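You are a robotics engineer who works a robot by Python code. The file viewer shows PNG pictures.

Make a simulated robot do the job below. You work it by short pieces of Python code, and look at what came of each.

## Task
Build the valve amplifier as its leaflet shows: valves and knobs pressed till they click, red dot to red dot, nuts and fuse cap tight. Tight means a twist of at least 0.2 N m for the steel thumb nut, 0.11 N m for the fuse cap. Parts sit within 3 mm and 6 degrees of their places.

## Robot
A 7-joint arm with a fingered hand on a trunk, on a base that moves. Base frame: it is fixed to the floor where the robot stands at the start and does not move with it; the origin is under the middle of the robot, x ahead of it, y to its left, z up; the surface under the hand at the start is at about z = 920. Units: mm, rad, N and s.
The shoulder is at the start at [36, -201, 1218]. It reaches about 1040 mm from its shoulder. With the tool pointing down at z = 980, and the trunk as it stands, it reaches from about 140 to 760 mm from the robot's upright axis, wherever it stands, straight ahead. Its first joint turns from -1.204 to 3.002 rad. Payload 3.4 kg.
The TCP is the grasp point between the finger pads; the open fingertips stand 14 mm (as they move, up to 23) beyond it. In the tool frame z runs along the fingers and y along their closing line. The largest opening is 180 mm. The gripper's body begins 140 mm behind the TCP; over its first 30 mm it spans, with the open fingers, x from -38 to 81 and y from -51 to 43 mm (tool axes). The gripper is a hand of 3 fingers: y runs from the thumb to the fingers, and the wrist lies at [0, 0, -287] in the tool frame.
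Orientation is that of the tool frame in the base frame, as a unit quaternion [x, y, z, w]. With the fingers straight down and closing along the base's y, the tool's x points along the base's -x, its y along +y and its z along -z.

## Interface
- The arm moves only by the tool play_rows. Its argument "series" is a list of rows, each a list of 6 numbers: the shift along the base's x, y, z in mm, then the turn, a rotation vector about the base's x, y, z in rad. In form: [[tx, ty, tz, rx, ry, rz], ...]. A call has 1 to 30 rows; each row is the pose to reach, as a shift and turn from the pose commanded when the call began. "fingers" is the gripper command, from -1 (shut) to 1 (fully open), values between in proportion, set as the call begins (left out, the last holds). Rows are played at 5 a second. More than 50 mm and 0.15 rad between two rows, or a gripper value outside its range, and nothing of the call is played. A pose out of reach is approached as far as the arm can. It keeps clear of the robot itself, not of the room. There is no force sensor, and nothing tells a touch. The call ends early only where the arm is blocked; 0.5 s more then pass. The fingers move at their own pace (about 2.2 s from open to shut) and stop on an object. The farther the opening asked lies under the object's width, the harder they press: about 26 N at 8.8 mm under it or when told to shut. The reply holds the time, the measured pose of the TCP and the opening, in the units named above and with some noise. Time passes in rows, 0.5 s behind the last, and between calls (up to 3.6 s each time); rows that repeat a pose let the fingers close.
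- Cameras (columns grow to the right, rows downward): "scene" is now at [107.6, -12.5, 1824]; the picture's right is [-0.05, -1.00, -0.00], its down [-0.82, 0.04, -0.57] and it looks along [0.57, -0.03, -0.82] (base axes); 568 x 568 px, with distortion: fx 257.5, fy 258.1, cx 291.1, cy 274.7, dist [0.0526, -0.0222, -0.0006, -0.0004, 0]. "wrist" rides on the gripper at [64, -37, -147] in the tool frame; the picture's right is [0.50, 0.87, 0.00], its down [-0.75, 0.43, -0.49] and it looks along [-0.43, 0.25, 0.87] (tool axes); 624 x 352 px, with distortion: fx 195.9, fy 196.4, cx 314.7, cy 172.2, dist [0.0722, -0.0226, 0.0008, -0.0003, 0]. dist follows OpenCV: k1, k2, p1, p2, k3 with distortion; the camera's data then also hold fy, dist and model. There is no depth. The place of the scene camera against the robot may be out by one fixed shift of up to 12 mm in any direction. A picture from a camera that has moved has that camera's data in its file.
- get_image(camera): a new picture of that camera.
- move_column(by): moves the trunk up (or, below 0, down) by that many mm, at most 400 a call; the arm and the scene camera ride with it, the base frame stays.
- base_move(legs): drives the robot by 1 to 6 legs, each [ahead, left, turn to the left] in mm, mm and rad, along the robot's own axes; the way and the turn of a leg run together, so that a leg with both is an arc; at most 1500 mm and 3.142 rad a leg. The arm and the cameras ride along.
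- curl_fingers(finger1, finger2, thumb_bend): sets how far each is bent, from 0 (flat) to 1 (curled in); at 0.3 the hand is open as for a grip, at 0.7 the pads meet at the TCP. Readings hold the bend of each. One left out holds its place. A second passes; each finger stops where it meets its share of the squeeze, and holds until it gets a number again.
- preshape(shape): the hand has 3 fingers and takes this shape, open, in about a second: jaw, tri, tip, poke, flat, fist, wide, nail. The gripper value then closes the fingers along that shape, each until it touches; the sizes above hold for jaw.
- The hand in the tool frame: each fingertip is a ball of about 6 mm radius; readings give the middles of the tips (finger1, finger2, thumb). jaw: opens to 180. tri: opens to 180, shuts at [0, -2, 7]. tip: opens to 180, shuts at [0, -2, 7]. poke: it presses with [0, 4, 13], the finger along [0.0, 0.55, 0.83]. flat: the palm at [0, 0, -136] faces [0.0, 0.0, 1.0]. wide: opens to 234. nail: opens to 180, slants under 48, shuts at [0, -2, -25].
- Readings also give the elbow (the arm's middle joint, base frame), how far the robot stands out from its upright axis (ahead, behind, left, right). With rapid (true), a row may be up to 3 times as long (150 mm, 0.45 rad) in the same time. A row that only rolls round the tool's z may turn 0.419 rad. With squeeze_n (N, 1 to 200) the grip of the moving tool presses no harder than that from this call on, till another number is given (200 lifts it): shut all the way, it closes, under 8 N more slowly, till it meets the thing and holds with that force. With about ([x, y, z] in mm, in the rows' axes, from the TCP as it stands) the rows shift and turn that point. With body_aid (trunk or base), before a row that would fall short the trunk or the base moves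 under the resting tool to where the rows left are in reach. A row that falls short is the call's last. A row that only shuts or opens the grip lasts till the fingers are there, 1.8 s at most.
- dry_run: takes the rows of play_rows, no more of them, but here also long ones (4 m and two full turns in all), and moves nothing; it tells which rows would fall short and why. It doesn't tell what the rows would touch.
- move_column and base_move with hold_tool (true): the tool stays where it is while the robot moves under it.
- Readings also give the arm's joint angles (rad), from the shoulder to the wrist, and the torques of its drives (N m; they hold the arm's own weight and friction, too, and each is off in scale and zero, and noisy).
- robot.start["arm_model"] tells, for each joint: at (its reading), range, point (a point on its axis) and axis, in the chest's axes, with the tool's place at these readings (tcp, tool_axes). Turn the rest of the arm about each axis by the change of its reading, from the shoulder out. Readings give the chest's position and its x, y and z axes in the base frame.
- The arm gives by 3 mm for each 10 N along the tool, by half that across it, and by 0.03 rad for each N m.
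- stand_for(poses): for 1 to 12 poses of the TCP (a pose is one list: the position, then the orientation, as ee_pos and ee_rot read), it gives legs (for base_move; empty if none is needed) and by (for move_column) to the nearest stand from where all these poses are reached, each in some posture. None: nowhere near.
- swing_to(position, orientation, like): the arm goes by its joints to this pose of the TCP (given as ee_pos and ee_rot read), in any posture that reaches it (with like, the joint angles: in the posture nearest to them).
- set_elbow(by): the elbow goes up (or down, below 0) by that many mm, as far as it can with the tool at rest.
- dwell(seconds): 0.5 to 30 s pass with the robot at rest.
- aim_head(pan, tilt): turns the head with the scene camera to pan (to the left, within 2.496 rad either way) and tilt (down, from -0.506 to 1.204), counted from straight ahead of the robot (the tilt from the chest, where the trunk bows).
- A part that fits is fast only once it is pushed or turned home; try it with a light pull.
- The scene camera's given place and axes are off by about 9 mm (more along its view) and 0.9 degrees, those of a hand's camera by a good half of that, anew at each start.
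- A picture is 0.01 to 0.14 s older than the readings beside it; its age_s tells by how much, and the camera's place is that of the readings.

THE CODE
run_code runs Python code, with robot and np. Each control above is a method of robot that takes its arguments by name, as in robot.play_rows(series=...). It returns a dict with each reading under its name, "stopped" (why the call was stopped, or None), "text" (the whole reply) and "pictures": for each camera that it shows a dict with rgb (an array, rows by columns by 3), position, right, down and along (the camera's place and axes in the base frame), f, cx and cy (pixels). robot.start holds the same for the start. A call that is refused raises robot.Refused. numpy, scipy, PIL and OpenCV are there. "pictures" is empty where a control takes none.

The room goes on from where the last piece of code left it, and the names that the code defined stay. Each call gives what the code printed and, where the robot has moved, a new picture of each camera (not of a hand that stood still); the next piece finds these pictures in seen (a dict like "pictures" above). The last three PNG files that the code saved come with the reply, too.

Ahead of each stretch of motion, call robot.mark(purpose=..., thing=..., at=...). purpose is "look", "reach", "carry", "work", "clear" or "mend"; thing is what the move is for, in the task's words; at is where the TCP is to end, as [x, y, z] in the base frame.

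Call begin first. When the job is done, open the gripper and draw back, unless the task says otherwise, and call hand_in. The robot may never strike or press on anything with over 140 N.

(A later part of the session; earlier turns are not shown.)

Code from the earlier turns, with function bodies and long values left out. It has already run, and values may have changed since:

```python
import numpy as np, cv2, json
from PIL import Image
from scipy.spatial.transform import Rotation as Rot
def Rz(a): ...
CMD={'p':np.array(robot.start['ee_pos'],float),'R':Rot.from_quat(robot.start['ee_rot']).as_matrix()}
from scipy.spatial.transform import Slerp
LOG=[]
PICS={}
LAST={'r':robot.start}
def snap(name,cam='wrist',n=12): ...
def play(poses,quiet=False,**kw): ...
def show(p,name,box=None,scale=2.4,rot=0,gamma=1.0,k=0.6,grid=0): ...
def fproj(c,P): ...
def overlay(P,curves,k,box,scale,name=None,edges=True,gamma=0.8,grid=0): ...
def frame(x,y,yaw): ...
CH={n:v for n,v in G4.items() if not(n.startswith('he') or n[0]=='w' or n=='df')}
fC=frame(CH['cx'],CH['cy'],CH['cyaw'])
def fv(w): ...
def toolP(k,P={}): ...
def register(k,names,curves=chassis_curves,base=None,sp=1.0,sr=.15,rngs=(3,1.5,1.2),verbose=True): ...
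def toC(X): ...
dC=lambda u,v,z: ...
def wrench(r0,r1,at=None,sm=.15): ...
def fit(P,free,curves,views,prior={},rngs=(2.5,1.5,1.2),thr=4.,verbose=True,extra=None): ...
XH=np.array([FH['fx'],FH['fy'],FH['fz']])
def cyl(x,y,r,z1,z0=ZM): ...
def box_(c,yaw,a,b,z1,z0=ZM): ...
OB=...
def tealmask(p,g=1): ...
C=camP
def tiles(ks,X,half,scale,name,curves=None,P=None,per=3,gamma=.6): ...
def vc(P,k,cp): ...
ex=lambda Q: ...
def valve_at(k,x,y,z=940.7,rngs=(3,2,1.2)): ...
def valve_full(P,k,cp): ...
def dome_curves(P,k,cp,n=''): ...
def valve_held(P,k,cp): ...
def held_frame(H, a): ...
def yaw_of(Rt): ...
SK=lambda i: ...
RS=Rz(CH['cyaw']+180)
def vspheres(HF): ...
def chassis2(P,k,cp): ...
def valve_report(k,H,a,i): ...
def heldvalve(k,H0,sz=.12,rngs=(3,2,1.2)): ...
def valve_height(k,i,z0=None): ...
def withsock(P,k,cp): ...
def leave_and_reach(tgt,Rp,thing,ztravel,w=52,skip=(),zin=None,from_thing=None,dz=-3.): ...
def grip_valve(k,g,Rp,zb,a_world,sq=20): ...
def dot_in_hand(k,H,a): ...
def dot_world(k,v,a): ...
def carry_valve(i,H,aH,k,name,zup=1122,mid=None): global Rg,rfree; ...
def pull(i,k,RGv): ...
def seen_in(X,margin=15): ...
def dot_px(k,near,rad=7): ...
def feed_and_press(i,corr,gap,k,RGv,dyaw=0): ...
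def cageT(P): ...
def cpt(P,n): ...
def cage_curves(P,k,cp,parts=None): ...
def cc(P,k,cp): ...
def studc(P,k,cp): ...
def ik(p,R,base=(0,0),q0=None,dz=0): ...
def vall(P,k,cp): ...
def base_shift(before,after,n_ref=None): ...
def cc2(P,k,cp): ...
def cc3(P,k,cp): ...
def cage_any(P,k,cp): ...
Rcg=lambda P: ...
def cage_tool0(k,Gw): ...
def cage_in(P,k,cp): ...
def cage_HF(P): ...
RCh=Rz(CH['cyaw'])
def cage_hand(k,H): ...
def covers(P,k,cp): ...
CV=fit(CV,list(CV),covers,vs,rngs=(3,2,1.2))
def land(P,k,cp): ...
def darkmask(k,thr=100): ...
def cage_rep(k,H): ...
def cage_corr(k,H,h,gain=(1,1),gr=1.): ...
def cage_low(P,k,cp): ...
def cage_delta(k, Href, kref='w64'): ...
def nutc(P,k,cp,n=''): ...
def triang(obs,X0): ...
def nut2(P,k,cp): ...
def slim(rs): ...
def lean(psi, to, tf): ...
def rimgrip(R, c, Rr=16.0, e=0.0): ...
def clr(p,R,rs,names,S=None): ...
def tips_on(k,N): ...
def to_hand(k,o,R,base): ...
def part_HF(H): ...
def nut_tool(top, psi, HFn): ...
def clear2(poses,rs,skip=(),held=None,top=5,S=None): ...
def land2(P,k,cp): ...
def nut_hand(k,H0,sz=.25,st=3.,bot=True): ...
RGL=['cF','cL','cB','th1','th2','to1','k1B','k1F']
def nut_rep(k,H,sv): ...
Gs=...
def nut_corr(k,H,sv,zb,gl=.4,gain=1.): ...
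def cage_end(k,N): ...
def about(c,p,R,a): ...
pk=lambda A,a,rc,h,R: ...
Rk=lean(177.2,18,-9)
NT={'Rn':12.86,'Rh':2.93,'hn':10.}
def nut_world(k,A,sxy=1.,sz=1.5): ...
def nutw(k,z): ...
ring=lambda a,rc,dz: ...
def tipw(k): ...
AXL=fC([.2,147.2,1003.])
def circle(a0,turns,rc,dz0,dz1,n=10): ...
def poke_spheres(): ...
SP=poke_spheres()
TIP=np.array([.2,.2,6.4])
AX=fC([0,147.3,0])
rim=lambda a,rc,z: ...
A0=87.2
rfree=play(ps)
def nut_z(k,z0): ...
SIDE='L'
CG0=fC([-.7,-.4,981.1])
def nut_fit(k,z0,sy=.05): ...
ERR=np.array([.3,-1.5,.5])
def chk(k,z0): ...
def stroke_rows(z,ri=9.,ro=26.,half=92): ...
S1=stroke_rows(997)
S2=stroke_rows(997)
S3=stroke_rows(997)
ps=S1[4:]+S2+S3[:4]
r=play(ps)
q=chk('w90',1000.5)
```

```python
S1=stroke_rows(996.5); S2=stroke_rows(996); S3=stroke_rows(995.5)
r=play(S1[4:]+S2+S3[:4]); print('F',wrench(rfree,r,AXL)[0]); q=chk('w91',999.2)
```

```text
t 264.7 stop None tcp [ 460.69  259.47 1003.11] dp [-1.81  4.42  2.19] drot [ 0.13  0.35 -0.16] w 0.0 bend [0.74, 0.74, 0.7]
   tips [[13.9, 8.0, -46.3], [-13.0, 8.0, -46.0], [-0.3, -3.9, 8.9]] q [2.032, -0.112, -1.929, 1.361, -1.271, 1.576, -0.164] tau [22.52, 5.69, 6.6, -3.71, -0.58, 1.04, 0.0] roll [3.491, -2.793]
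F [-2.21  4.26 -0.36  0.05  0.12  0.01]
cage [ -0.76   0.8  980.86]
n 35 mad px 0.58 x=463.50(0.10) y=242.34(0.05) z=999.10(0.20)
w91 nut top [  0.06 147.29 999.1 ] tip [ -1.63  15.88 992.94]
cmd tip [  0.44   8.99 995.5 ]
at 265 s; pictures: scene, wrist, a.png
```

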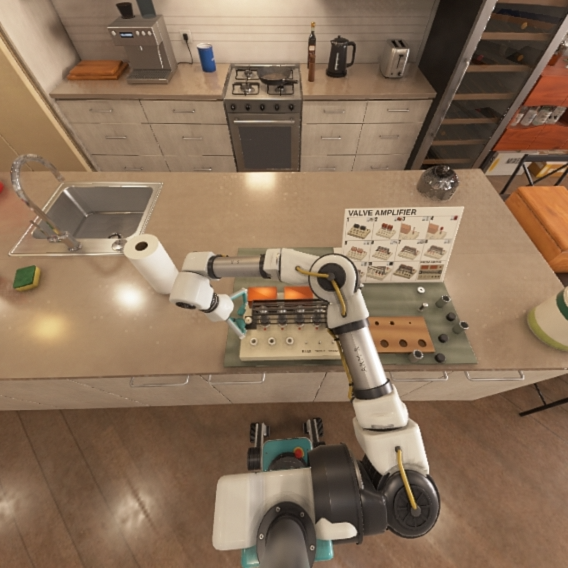

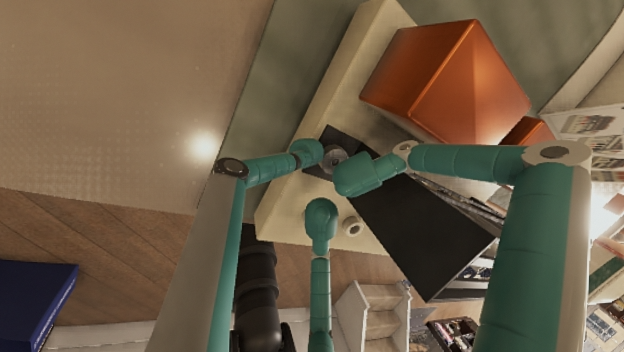

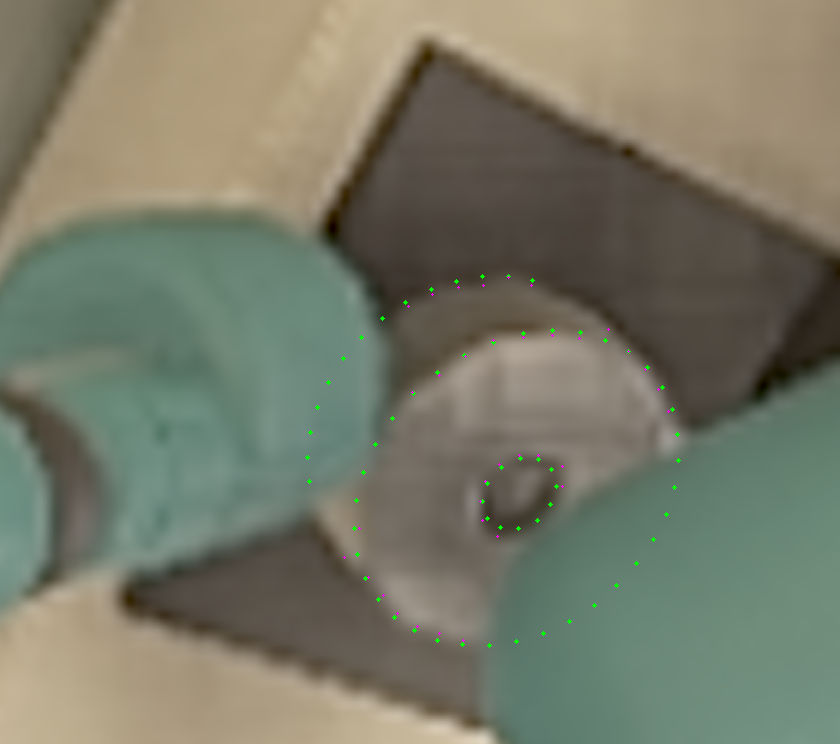

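```python
def foot_curves(P,k,cp): return {n:v for n,v in cage_curves(Gs0,k,cp).items() if n in('fs%sf'%SIDE,'fs%sb'%SIDE,'fo'+SIDE,'v%s%s'%(SIDE,'f' if SIDE=='L' else 'b'),'te'+SIDE)}
Gs0={**Gs,'x':CG0[0],'y':CG0[1],'z':CG0[2],'ya':CH['cyaw'],'rx':0.,'ry':0.}
def nut_h(k,z0,RG=None):
    PICS[k].pop('dp',None)
    register(k,(RG or RGL)+['fs','fo','vL','vR','te'],curves=lambda P,k,cp:{**{n:(v[0],{**v[1],'w':.3*v[1].get('w',1)}) if isinstance(v,tuple) else (v,{'w':.3}) for n,v in land2(P,k,cp).items()},**foot_curves(P,k,cp)},sp=1.5,sr=.12,rngs=(3,2,1.2),verbose=False)
    fr={n:round(float(np.mean(v)),2) for (kk,n),v in fit.R.items() if n[0] in 'fv' or n[:2]=='te'}
    q=fit({**NT,'x':AX[0],'y':AX[1],'z':z0},['x','y','z'],nutc,[k],{'x':(AX[0],.5),'y':(AX[1],.02)},rngs=(3,2,1.2),verbose=False); print(k,'nut top',toC([q['x'],q['y'],q['z']]),PICS[k]['dp'],fr); return q
for k,z in(('w81',1002.6),('w86',1002.6),('w87',1002.3),('w88',1002),('w89',1001.3),('w90',1000.2),('w91',1000)): nut_h(k,z)
tiles(['w89','w90','w91'],AX+[0,0,992],34,6.5,'a.png',gamma=.6)
```

```text
w81 nut top [   0.28  147.31 1002.66] [ 0.05 -1.42 -0.71  0.02  0.06 -0.05] {'fsLf': -0.13, 'vLf': 0.01, 'fsLb': 0.14, 'foL': -0.02, 'teL': -0.01}
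w86 nut top [  -0.12  147.29 1002.55] [-0.8  -0.82  0.35  0.02 -0.03 -0.13] {'fsLf': 0.03, 'vLf': 0.03, 'fsLb': 0.13, 'foL': -0.0, 'teL': 0.01}
w87 nut top [   0.2   147.31 1002.32] [-0.88 -0.86  0.15  0.01  0.   -0.14] {'fsLf': 0.08, 'vLf': 0.03, 'fsLb': 0.09, 'foL': -0.02, 'teL': 0.01}
w88 nut top [   0.51  147.32 1001.51] [-0.99 -0.88  0.65 -0.18  0.03 -0.06] {'fsLf': -0.24, 'vLf': 0.05, 'fsLb': 0.12, 'foL': 0.26, 'teL': -0.14}
w89 nut top [   0.29  147.31 1001.29] [-0.31 -0.52 -0.83  0.05  0.03 -0.12] {'fsLf': -0.05, 'vLf': 0.02, 'fsLb': 0.14, 'foL': -0.03, 'teL': 0.02}
w90 nut top [   0.01  147.3  1000.27] [-0.94 -1.57 -0.99  0.03  0.05 -0.1 ] {'fsLf': 0.07, 'vLf': 0.03, 'fsLb': 0.04, 'foL': -0.02, 'teL': 0.0}
w91 nut top [  0.18 147.31 999.66] [-0.   -2.58 -0.66  0.08  0.07 -0.07] {'fsLf': -0.05, 'vLf': 0.02, 'fsLb': 0.16, 'foL': -0.05, 'teL': 0.02}
at 265 s; pictures: a.png
```

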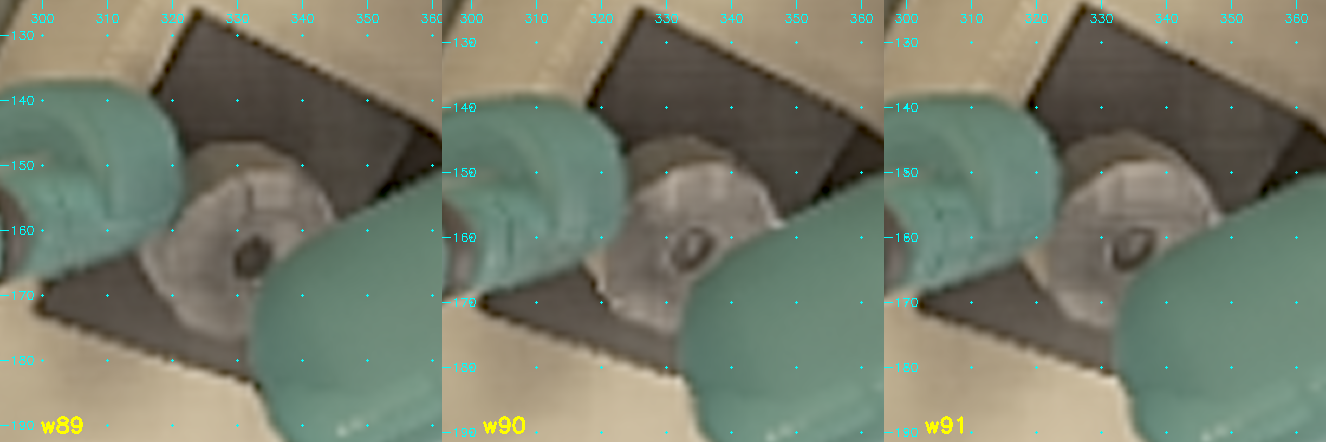

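```python
S1=stroke_rows(995.5,ri=7); S2=stroke_rows(995.5,ri=7)
r=play(S1[4:]+S2[:3]+[stroke_rows(995.5)[3]]); print('F',wrench(rfree,r,AXL)[0])
snap('w92',n=16); PICS['w92']['mask']=tealmask(PICS['w92'],2); nut_h('w92',999.5); print(tipw('w92')-AX)
tiles(['w90','w91','w92'],AX+[0,0,995],24,9,'a.png',gamma=.6)
```

```text
t 267.7 stop None tcp [ 460.09  259.78 1001.51] dp [-2.42  4.73  0.6 ] drot [ 0.18  0.44 -0.15] w 0.0 bend [0.74, 0.74, 0.7]
   tips [[13.9, 8.0, -46.3], [-13.0, 8.0, -46.0], [-0.1, -3.5, 8.8]] q [2.039, -0.115, -1.934, 1.361, -1.262, 1.571, -0.166] tau [22.58, 5.64, 6.42, -3.82, -0.58, 1.05, -0.03] roll [3.491, -2.793]
F [-2.29  4.35 -0.29  0.05  0.09 -0.02]
w92 nut top [ -0.14 147.29 998.96] [ 0.88 -2.17 -0.57  0.06 -0.05 -0.13] {'fsLf': 0.06, 'vLf': 0.02, 'fsLb': 0.09, 'foL': -0.01, 'teL': 0.02}
[ -1.16  15.84 991.59]
at 268 s; pictures: scene, wrist, a.png
```

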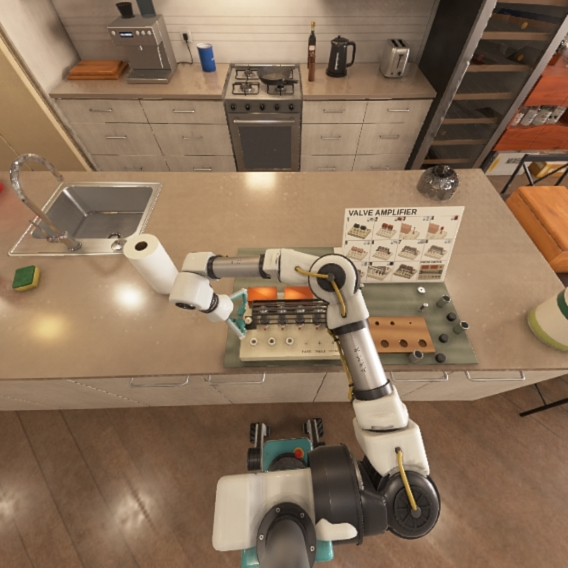

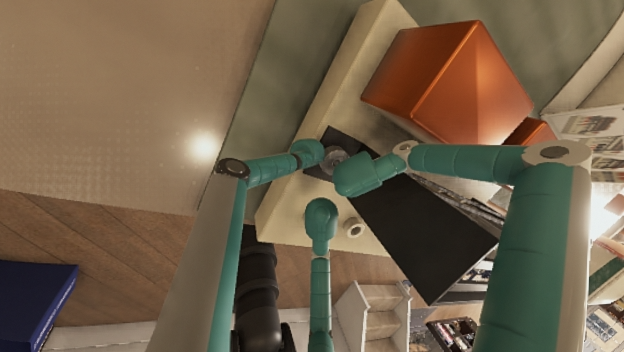

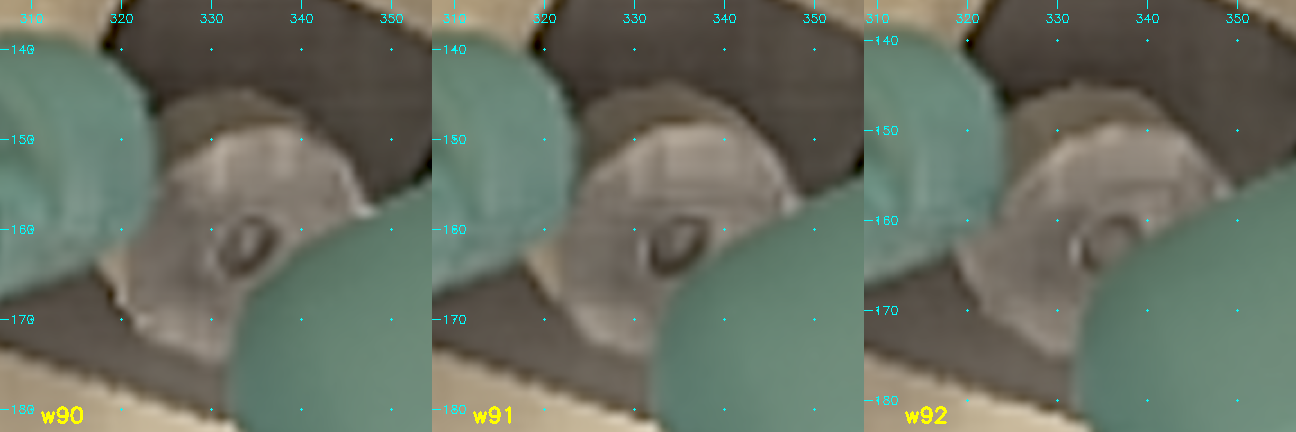

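```python
S1=stroke_rows(995.5,ri=7); S2=stroke_rows(995,ri=7); S3=stroke_rows(995,ri=7)
r=play(S1[4:]+S2+S3[:3]+[stroke_rows(995)[3]]); print('F',wrench(rfree,r,AXL)[0])
snap('w93',n=16); PICS['w93']['mask']=tealmask(PICS['w93'],2); nut_h('w93',998.2); print(tipw('w93')-AX)
tiles(['w91','w92','w93'],AX+[0,0,995],24,9,'a.png',gamma=.6)
```

```text
t 273.1 stop None tcp [ 461.94  259.79 1001.5 ] dp [-0.57  4.73  1.09] drot [ 0.23  0.39 -0.13] w 0.0 bend [0.74, 0.74, 0.7]
   tips [[13.9, 8.0, -46.3], [-13.0, 8.0, -46.0], [-0.1, -1.6, 8.9]] q [2.025, -0.113, -1.925, 1.356, -1.276, 1.578, -0.164] tau [22.95, 5.76, 6.49, -3.43, -0.56, 1.26, 0.0] roll [3.491, -2.793]
F [-1.9   4.87 -0.84  0.05  0.14 -0.01]
w93 nut top [ -0.07 147.3  998.3 ] [-0.15 -1.63  0.04  0.03 -0.01 -0.12] {'fsLf': 0.06, 'vLf': 0.03, 'fsLb': 0.08, 'foL': -0.0, 'teL': 0.01}
[ -0.46  14.55 992.67]
at 273 s; pictures: scene, wrist, a.png
```

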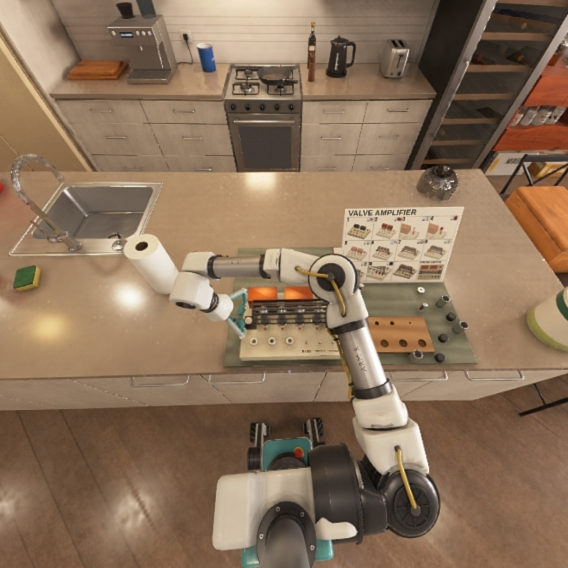

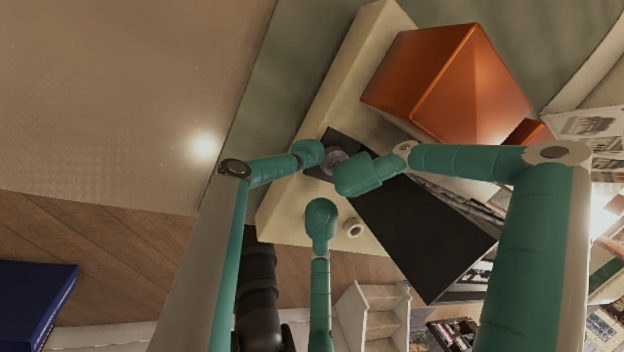

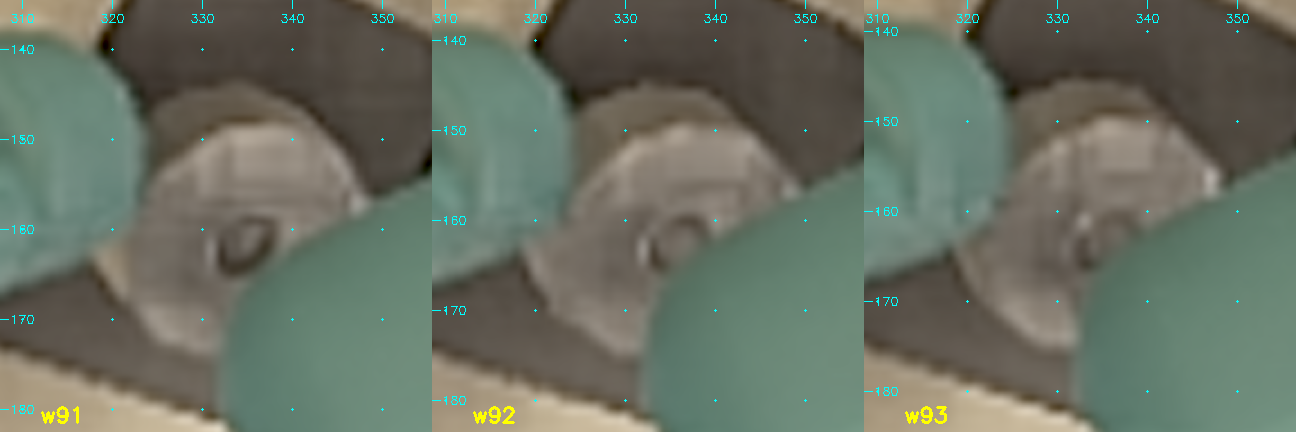

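```python
S1=stroke_rows(995,ri=7); S2=stroke_rows(994.5,ri=7); S3=stroke_rows(994.5,ri=7)
r=play(S1[4:]+S2+S3[:3]+[stroke_rows(994.5)[3]]); print('F',wrench(rfree,r,AXL)[0])
snap('w94',n=16); PICS['w94']['mask']=tealmask(PICS['w94'],2); nut_h('w94',997.6); print(tipw('w94')-AX)
tiles(['w92','w93','w94'],AX+[0,0,995],24,9,'a.png',gamma=.6)
```

```text
t 278.4 stop None tcp [458.13 258.02 998.94] dp [-4.37  2.96 -0.98] drot [ 0.27  0.61 -0.19] w 0.0 bend [0.74, 0.74, 0.7]
   tips [[13.9, 8.0, -46.3], [-14.1, 7.5, -46.3], [0.3, -0.3, 8.1]] q [2.026, -0.115, -1.936, 1.361, -1.267, 1.571, -0.164] tau [24.43, 7.18, 6.73, -7.72, -3.05, -0.42, -0.09] roll [3.491, -2.793]
F [-11.71   0.85  -1.2    0.05   0.12   0.09]
w94 nut top [  1.35 147.37 996.3 ] [-2.15 -2.77  0.24 -0.05  0.16 -0.01] {'vLf': -0.05, 'foL': 0.06, 'teL': 0.1}
[ -6.12  10.64 991.49]
at 278 s; pictures: scene, wrist, a.png
```

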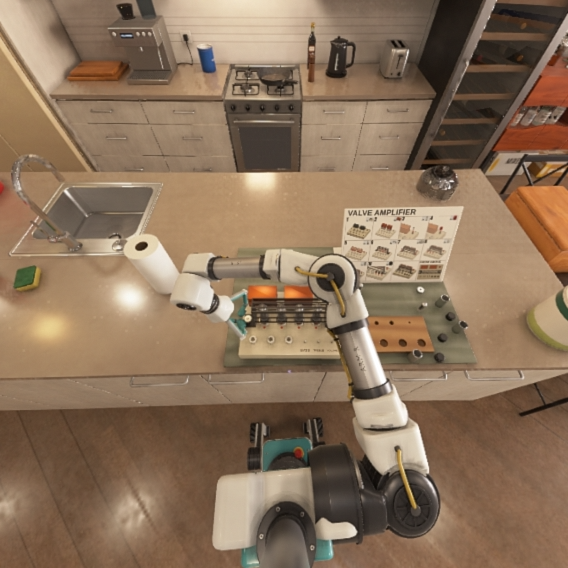

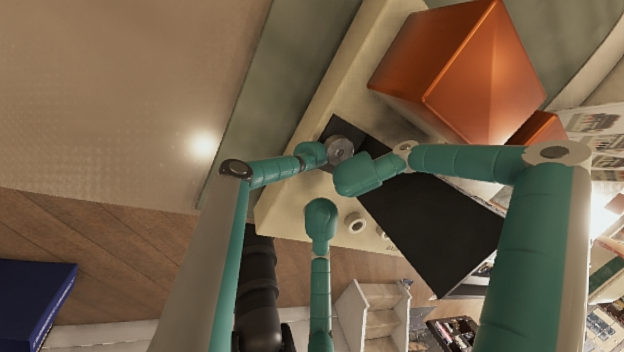

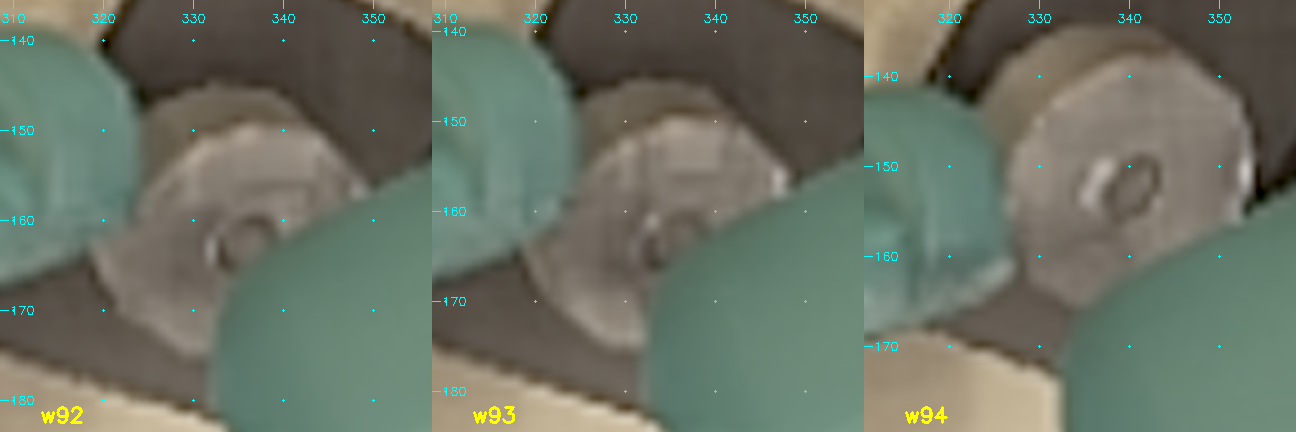

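```python
g=CMD['p'].copy(); out=fC([0,148+60,1052])
robot.mark(purpose='clear',thing='thumb nut',at=out.tolist())
ps=[(g+[-8,8,1],Rk),(g+[-10,20,6],Rk),(g+[-5,38,26],lean(177.2,18,-6)),(out,lean(177.2,18,-3)),(out,lean(177.2,18,-3))]
r=play(ps); snap('w95',n=20); PICS['w95']['mask']=tealmask(PICS['w95'],2); snap('s95','scene',n=30)
a=overlay(CH,lambda P,k,cp:{n:v for n,v in chassis2(CH,k,cp).items() if n[0] in 'cdt'},'w95',(280,0,480,230),5,gamma=.6,edges=False)
Image.fromarray(a).save('a.png')
Image.fromarray(np.vstack([show(PICS[k],None,(228,280,368,368),8,gamma=.7,grid=10) for k in('s81','s95')])).save('b.png')
```

```text
t 279.9 stop None tcp [ 467.26  302.49 1053.13] dp [ 0.83 -0.49  1.13] drot [ 0.12  0.34 -0.15] w 0.0 bend [0.74, 0.74, 0.7]
   tips [[13.9, 8.0, -46.3], [-14.1, 7.5, -46.3], [0.3, -0.3, 8.1]] q [2.032, -0.227, -1.876, 1.072, -1.166, 1.723, -0.321] tau [22.06, 4.43, 8.49, -4.06, 0.76, 0.15, -0.11] roll [3.491, -2.618]
at 280 s; pictures: scene, wrist, a.png, b.png
```

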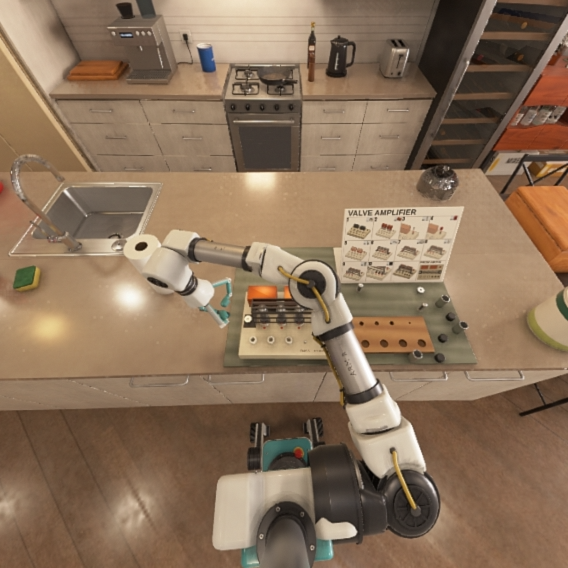

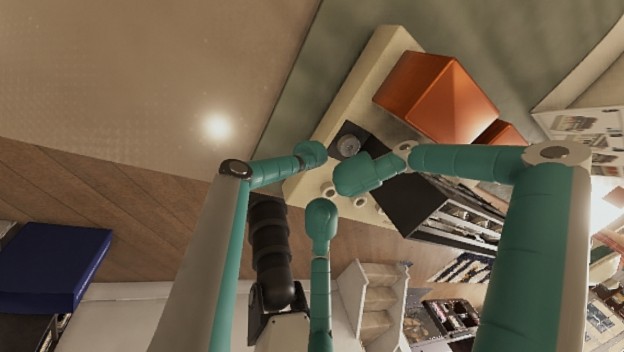

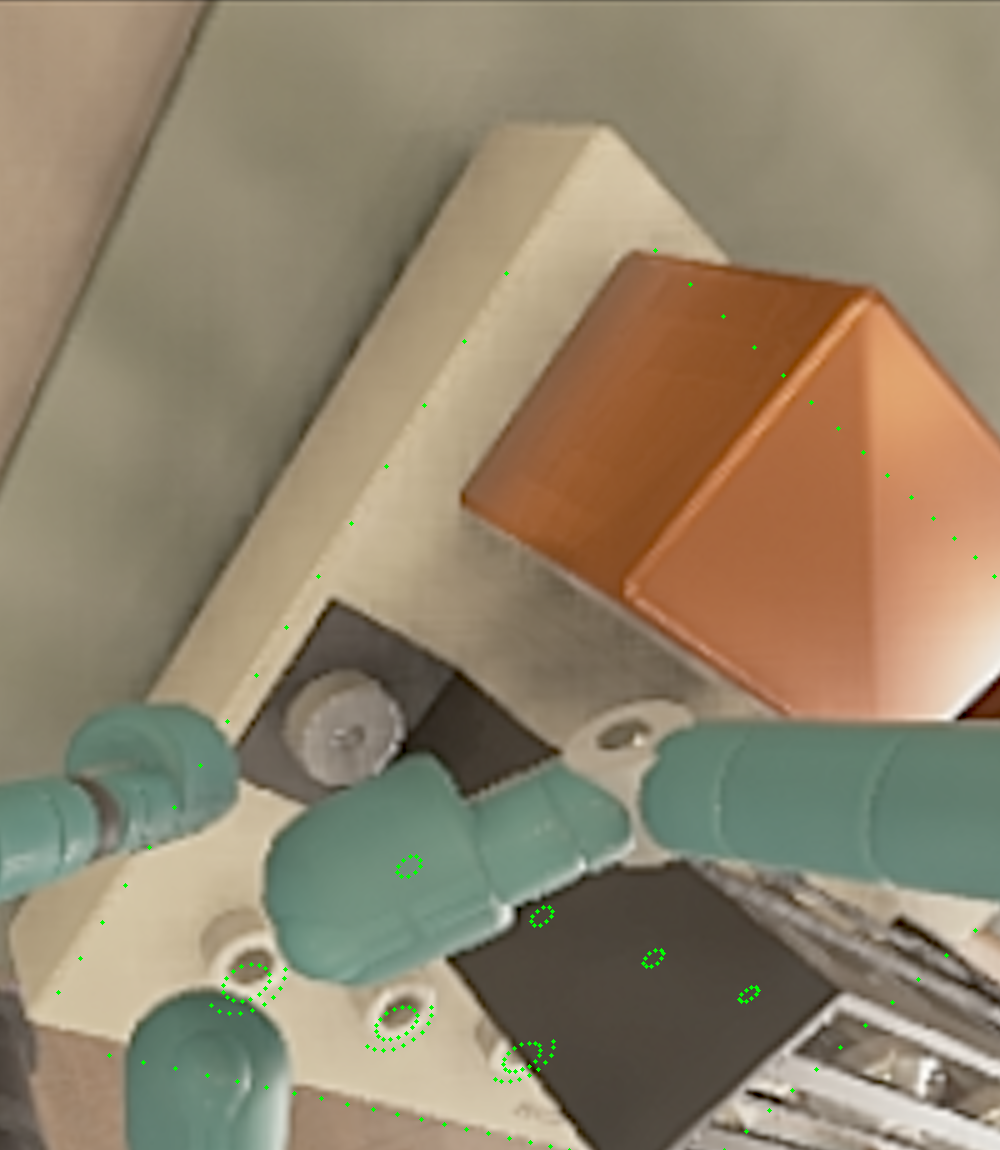

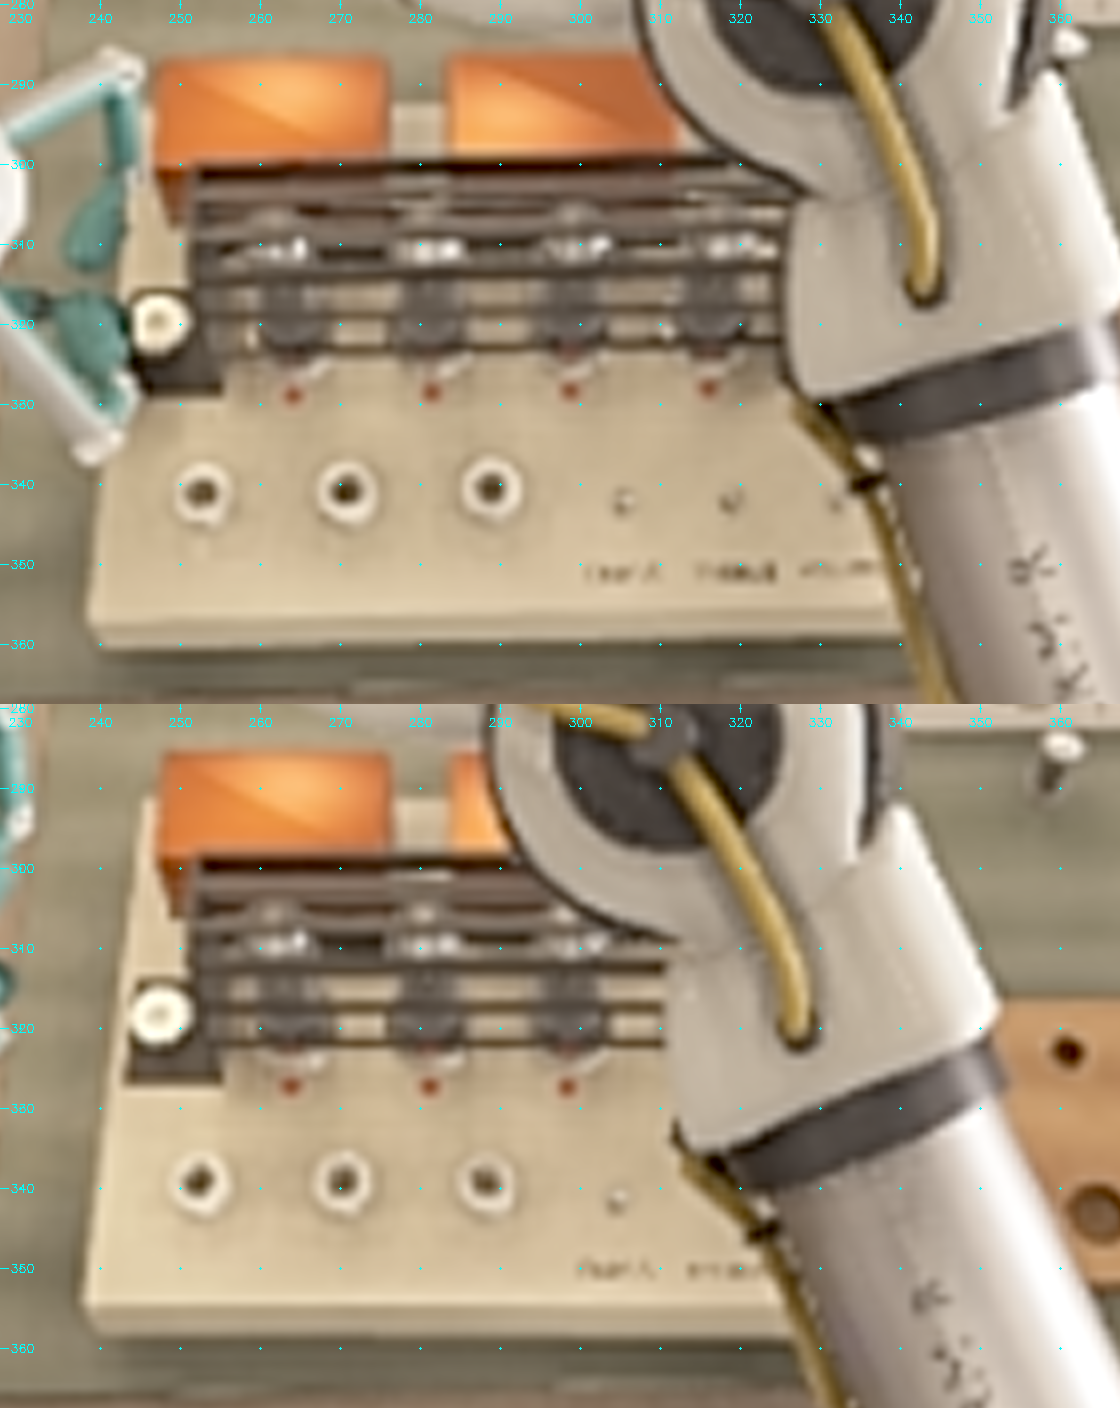

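```python
print(RS,type(fC))
CH_old=dict(CH)
def set_chassis(cx,cy,cyaw):
    global fC,RCh,Gs0,CG0,XH
    CH.update(cx=float(cx),cy=float(cy),cyaw=float(cyaw)); fC=frame(cx,cy,cyaw); RCh=Rz(cyaw)
    CG0=fC(CGL); Gs0={**Gs,'x':CG0[0],'y':CG0[1],'z':CG0[2],'ya':cyaw,'rx':0.,'ry':0.}
    o=fC([0,0,0]); OB['chassis']=box_(o,cyaw,120,170,980); OB['cage']=box_(o,cyaw,25,121.8,1102,980); OB['cagefeet']=box_(o,cyaw,25,163,983.5,980)
    for i in '12': OB['cover'+i]=box_(fC([CV['u'+i],CV['v'+i],0]),cyaw,27.3,50.5,1039)
    XH=fC([82,-128,0])[:2]; OB['cap']=cyl(*XH,11.6,1018); OB.pop('holder',None)
    for n,(u,v,r_,z) in ONC.items(): OB[n]=cyl(*fC([u,v,0])[:2],r_,z)
CGL=[-.7,-.4,981.1]
ONC={'studL':(0,147.5,13,998),'studR':(0,-148,3,999),'ssock1':(-72,125,12,992.2),'ssock2':(-72,65,12,992.2),'ssock3':(-72,5,12,992.2),'shaft0':(-72,-48,3,998),'shaft1':(-72,-93,3,998),'shaft2':(-72,-138,3,998)}
def refit_chassis(views,names,x0,dps,sp=.7):
    keep=dict(CH); P={'cx':x0[0],'cy':x0[1],'cyaw':x0[2]}; ns=[]
    for k,dp in zip(views,dps):
        PICS[k].pop('dp',None)
        for i in range(6): P['%s_%d'%(k,i)]=float(dp[i]); ns.append('%s_%d'%(k,i))
    pri={n:(P[n],(sp if int(n[-1])<3 else .1)*(1 if n[0]=='w' else .7)) for n in ns}
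    def cv(P,k,cp):
        set_chassis(P['cx'],P['cy'],P['cyaw']); d={**land2(CH,k,cp),**(foot_curves(P,k,cp) if k[0]=='w' else {})}; return {n:v for n,v in d.items() if any(n.startswith(s) for s in names[k[0]])}
    P=fit(P,['cx','cy','cyaw']+ns,cv,views,pri,rngs=(3,2,1.2)); set_chassis(P['cx'],P['cy'],P['cyaw'])
    for k in views: PICS[k]['dp']=np.array([P['%s_%d'%(k,i)] for i in range(6)])
    refit_chassis.cv=cv; return P
NM={'w':['cF','cL','cB','th','to1','k1B','k1F','fs','fo','vL','te'],'s':['cF','cL','th','d1','d2','d3','k1B']}
P=refit_chassis(['w95','s95'],NM,[CH['cx']+3,CH['cy'],CH['cyaw']-1.1],[[0,-1.2,-.5,0,0,-.1],PICS['s80']['dp']])
print({n:round(CH[n]-CH_old[n],2) for n in('cx','cy','cyaw')})
AX=fC([0,147.3,0]); q=fit({**NT,'x':AX[0],'y':AX[1],'z':997.6},['x','y','z'],nutc,['w95'],{'x':(AX[0],.5),'y':(AX[1],.02)},rngs=(3,2,1.2)); print(toC([q['x'],q['y'],q['z']]))
overlay(P,lambda P,k,cp:{**refit_chassis.cv(P,k,cp),**nutc(q,k,cp)},'w95',(280,0,480,240),5,'a.png',gamma=.6);
```

```text
[[-1.   -0.05  0.  ]
 [ 0.05 -1.    0.  ]
 [ 0.    0.    1.  ]] <class 'function'>
n 267 mad px 0.26 cx=460.53(0.64) cy=95.62(0.61) cyaw=-3.94(0.08) w95_0=0.43(0.61) w95_1=-1.02(0.61) w95_2=-0.02(0.12) w95_3=0.05(0.06) w95_4=-0.28(0.05) w95_5=-0.07(0.08) s95_0=2.02(0.46) s95_1=-1.49(0.46) s95_2=-2.45(0.46) s95_3=0.05(0.04) s95_4=0.08(0.04) s95_5=-0.03(0.06)
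{'cx': 4.35, 'cy': 0.38, 'cyaw': -1.11}
n 52 mad px 0.35 x=471.37(0.11) y=242.57(0.02) z=998.85(0.15)
[  0.72 147.35 998.85]
at 280 s; pictures: a.png
```

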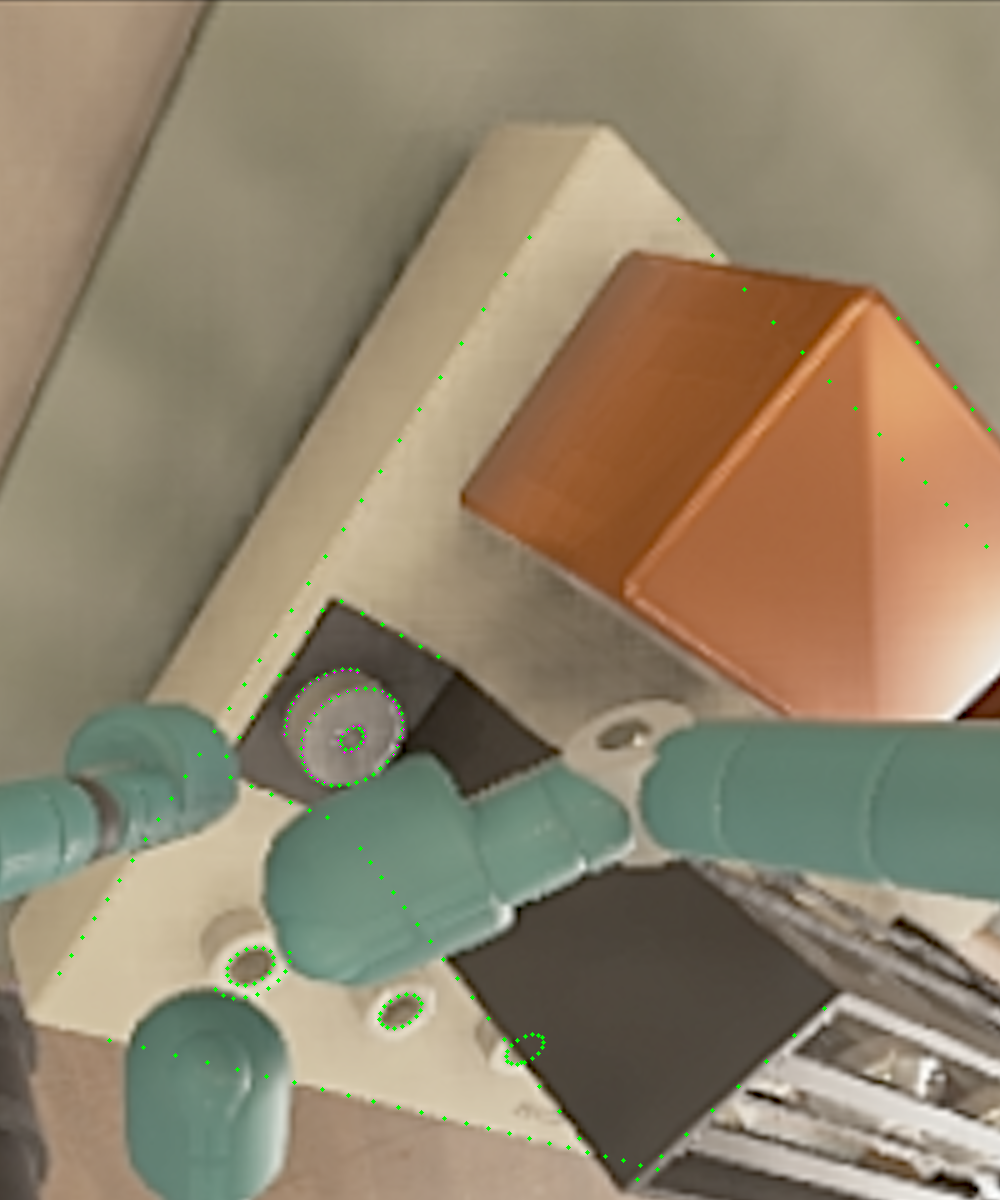

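```python
rs_=[robot.get_image(camera='wrist') for i in range(6)]; print([r.get('joint torques') for r in rs_][:3]); print(list(rs_[0].keys()))
OUT=CH['cyaw']+90; c=fC([.3,147.2,992.9])
for to,e in((13,1),(14,2.5),(15,3)):
    R0=lean(OUT+90,to,-3); p0,rs,zs=rimgrip(R0,c,e=e); out_=[]
    for ph in range(-20,21,4):
        R=Rz(ph)@R0; p=c+Rz(ph)@(p0-c); out_.append((ph,round(min(clr(p,R,rs,['cage','cover1'])[0],clr(p,R,rs+6,['cage','cover1'])[0]),1)))
    print(to,e,rs,zs,out_,clr(p0,R0,rs+6,['cagefeet','chassis']))
print([l['joint torques'][6] for l in LOG[-32:]])
```

```text
[None, None, None]
['stopped', 'text', 'taken', 'pictures']
13 1 [16.7 16.5 15.4] [ 3.05  1.53 -3.05] [(-20, -5.2), (-16, -2.7), (-12, -0.3), (-8, 2.1), (-4, 4.4), (0, 4.6), (4, 3.7), (8, 2.1), (12, -0.3), (16, -2.8), (20, -5.1)] (1.8338501478504892, 'cagefeet')
14 2.5 [17.3 17.1 14. ] [ 3.13  1.56 -3.13] [(-20, -3.5), (-16, -1.1), (-12, 1.4), (-8, 3.7), (-4, 5.2), (0, 4.2), (4, 3.4), (8, 2.9), (12, 1.3), (16, -1.2), (20, -3.6)] (1.7226176208721258, 'cagefeet')
15 3 [17.4 17.3 13.6] [ 3.27  1.71 -3.27] [(-20, -2.7), (-16, -0.3), (-12, 2.2), (-8, 4.5), (-4, 5.1), (0, 4.2), (4, 3.5), (8, 3.0), (12, 2.0), (16, -0.5), (20, -2.9)] (1.5682648774312167, 'cagefeet')
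[-0.07, -0.1, -0.14, -0.1, -0.09, -0.1, -0.08, -0.07, -0.05, -0.07, -0.12, -0.06, -0.01, -0.06, -0.03, -0.06, -0.07, -0.11, -0.08, -0.02, -0.1, -0.11, -0.03, -0.04, -0.02, -0.04, -0.05, 0.0, -0.03, 0.0, -0.09, -0.11]
at 280 s; pictures: none, as the robot has not moved
```

```python
def tgrip(sv,ph,zc_=992.9,to=14,e=2.5):
    out=CH['cyaw']+90*sv; c=fC([.2*sv,sv*147.3,zc_]); R0=lean(out+90,to,-3*sv); p0,rs,zs=rimgrip(R0,c,e=e); return c+Rz(ph)@(p0-c),Rz(ph)@R0
ERJ=np.array([.7,-1.2,1.2])
p9,R9=tgrip(1,7); hov=p9-ERJ+dC(0,4,17)
robot.mark(purpose='reach',thing='thumb nut',at=p9.tolist())
print(clr(CMD['p'],CMD['R'],[96]*3,['cage','cover1','chassis']))
r=robot.preshape(shape='jaw'); LAST['r']=r; LOG.append({k:v for k,v in r.items() if k!='pictures'}); print(r['fingertips'])
g=CMD['p'].copy(); R0=CMD['R']; mid=hov+dC(0,34,24)
sl=Slerp([0,1],Rot.from_matrix([R0,R9]))
ps=[(g+(mid-g)*t,sl(t).as_matrix()) for t in np.linspace(0,1,8)[1:]]+[(hov+dC(0,22,16),R9),(hov+dC(0,10,7),R9),(hov+dC(0,2,1),R9),(hov,R9),(hov,R9)]
for i,(p,R) in enumerate(ps): rr=max(23,96-7.5*i); print(i,rr,np.round(clr(p,R,[rr]*3,['cage','cover1','chassis','studL'])[0],1),end=' | ')
```

```text
(22.046423873092788, 'cover1')
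[[83.3, 47.5, 6.3], [-82.2, 47.2, 7.1], [0.5, -95.2, 8.2]]
0 96.0 19.5 | 1 88.5 17.2 | 2 81.0 15.4 | 3 73.5 14.2 | 4 66.0 13.6 | 5 58.5 13.9 | 6 51.0 15.9 | 7 43.5 9.5 | 8 36.0 5.3 | 9 28.5 5.2 | 10 23 6.9 | 11 23 6.9 |
at 281 s; pictures: scene, wrist
```

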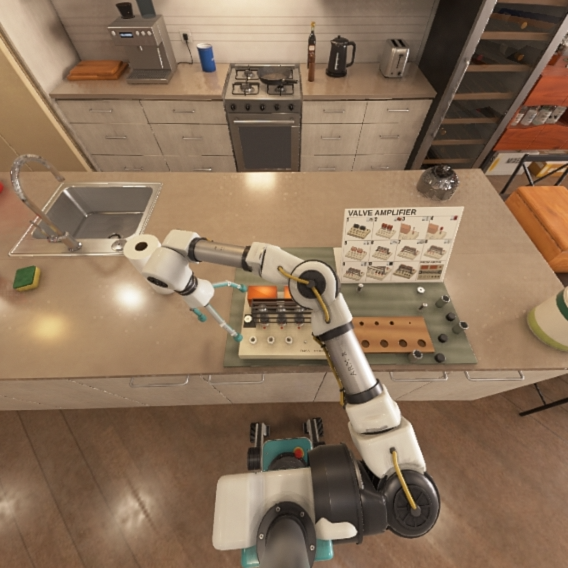

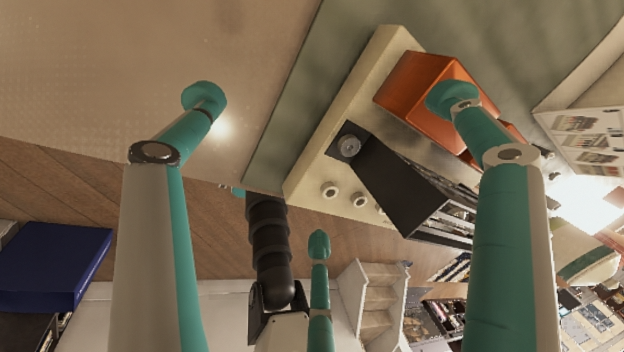

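```python
r=play(ps,fingers=fv(35)); snap('w96',n=20); PICS['w96']['mask']=tealmask(PICS['w96'],2)
RGL=['cF','cL','cB','th1','th2','to1','k1B','k1F']; AX=fC([0,147.3,0]); SIDE='L'
q=nut_h('w96',998.3); Pt,Rt=toolP('w96'); print('tcp-goal',Pt-p9,'true-cmd',Pt-CMD['p']); tips_on('w96',q)
overlay(q,nutc,'w96',(280,105,365,190),11,'a.png',gamma=.6);
```

```text
t 283.8 stop None tcp [ 468.86  252.71 1017.84] dp [-0.99  0.87  2.09] drot [ 0.06  0.34 -0.47] w 34.9 bend [0.62, 0.63, 0.62]
   tips [[20.0, 11.7, 7.4], [-20.2, 12.3, 6.9], [0.6, -24.4, 6.3]] q [2.019, -0.038, -1.892, 1.34, -1.223, 1.576, -0.339] tau [22.31, 2.87, 9.22, -3.48, 0.67, 0.01, -0.07] roll [3.665, -2.618]
w96 nut top [  0.39 147.33 998.71] [ 1.12 -1.5   0.15  0.   -0.04  0.02] {'fsLf': -0.09, 'vLf': -0.01, 'fsLb': -0.02, 'foL': 0.02, 'teL': -0.01}
tcp-goal [-0.3   4.56 18.04] true-cmd [ 0.13 -0.63  2.24]
tips radius [20.07 21.19 30.85] below top [-15.85 -14.6   -7.33]
at 284 s; pictures: scene, wrist, a.png
```

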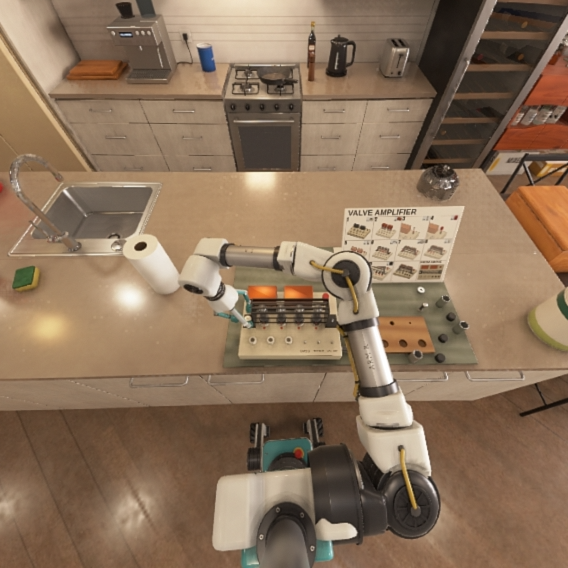

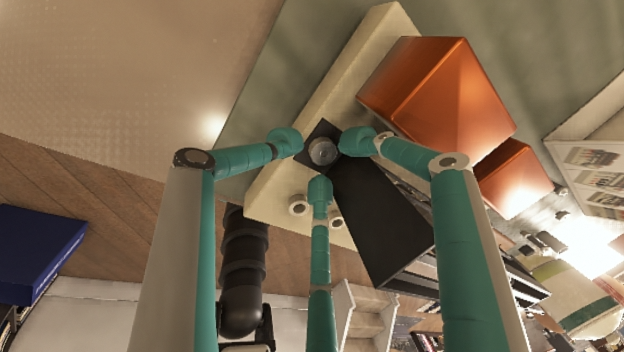

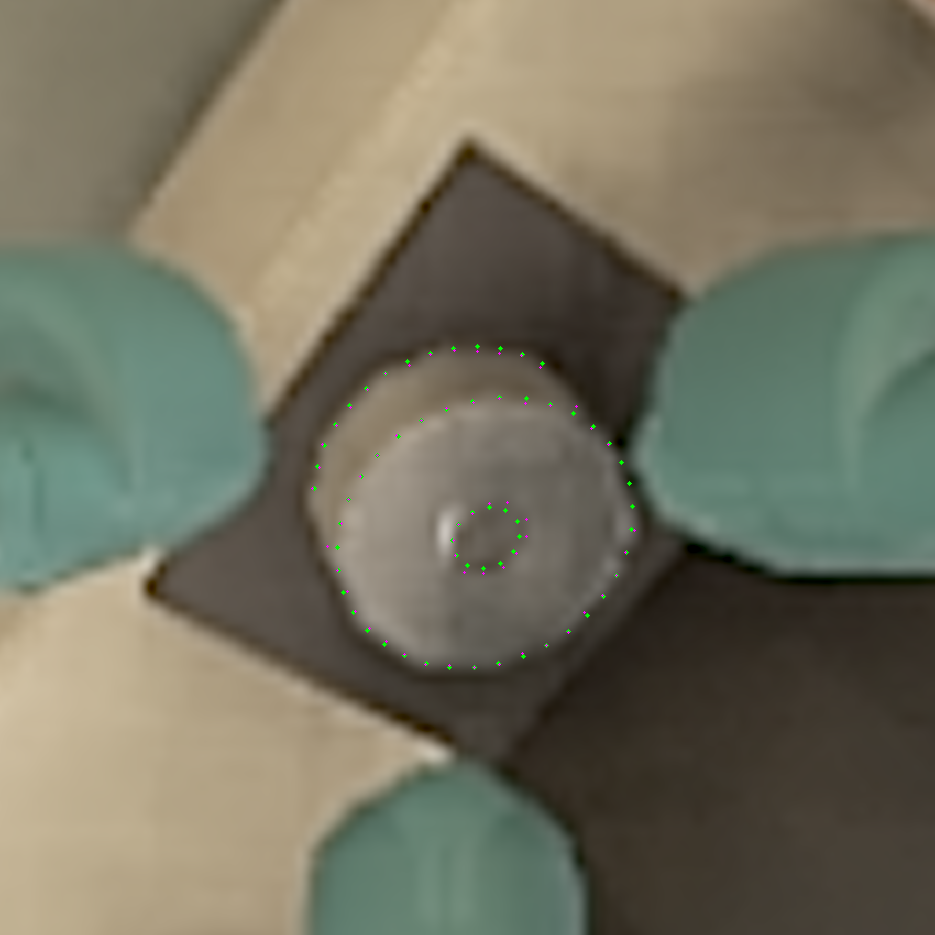

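```python
g=CMD['p']+[.3,-4.2,-17.4]; Rg=CMD['R']
ps=[(g+[0,.8,10],Rg),(g+[0,0,3],Rg),(g,Rg),(g,Rg)]; assert clear2(ps,23.5,skip=('studL',),top=3)>-.5
rfree=play(ps,quiet=True); print(rfree['joint torques'])
r=play([(g,Rg)]*5,fingers=-1,squeeze_n=200); print('F',wrench(rfree,r,AX+[0,0,993])[0])
snap('w97',n=16); PICS['w97']['mask']=tealmask(PICS['w97'],1); q=nut_h('w97',998.3); tips_on('w97',{**q,'z':998.4}); print('tcp-goal',toolP('w97')[0]-p9)
overlay(q,nutc,'w97',(280,105,365,190),11,'a.png',gamma=.6);
```

```text
clear [('chassis', (0.8, 3)), ('cover1', (3.1, 3)), ('cagefeet', (3.8, 2))]
[22.51, 3.01, 9.23, -3.28, 0.66, 0.02, -0.11]
t 290.0 stop None tcp [ 470.38  254.18 1000.65] dp [0.22 6.53 2.3 ] drot [ 0.31  0.28 -0.43] w 8.3 bend [0.72, 0.72, 0.66]
   tips [[3.7, -6.1, 5.3], [-4.7, -6.3, 5.2], [0.1, -10.7, 4.3]] q [1.995, -0.037, -1.904, 1.353, -1.243, 1.546, -0.328] tau [22.3, 5.78, 4.99, -2.04, -0.22, 2.92, -0.05] roll [3.665, -2.618]
F [ 0.68 10.53  1.03  0.02  0.05 -0.01]
w97 nut top [  0.64 147.34 998.6 ] [ 0.34  0.11 -1.    0.05 -0.05 -0.04] {'vLf': 0.01, 'fsLb': 0.45, 'teL': 0.04}
tips radius [16.98 17.36 21.25] below top [4.77 5.13 5.05]
tcp-goal [0.24 7.75 0.09]
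at 290 s; pictures: scene, wrist, a.png
```

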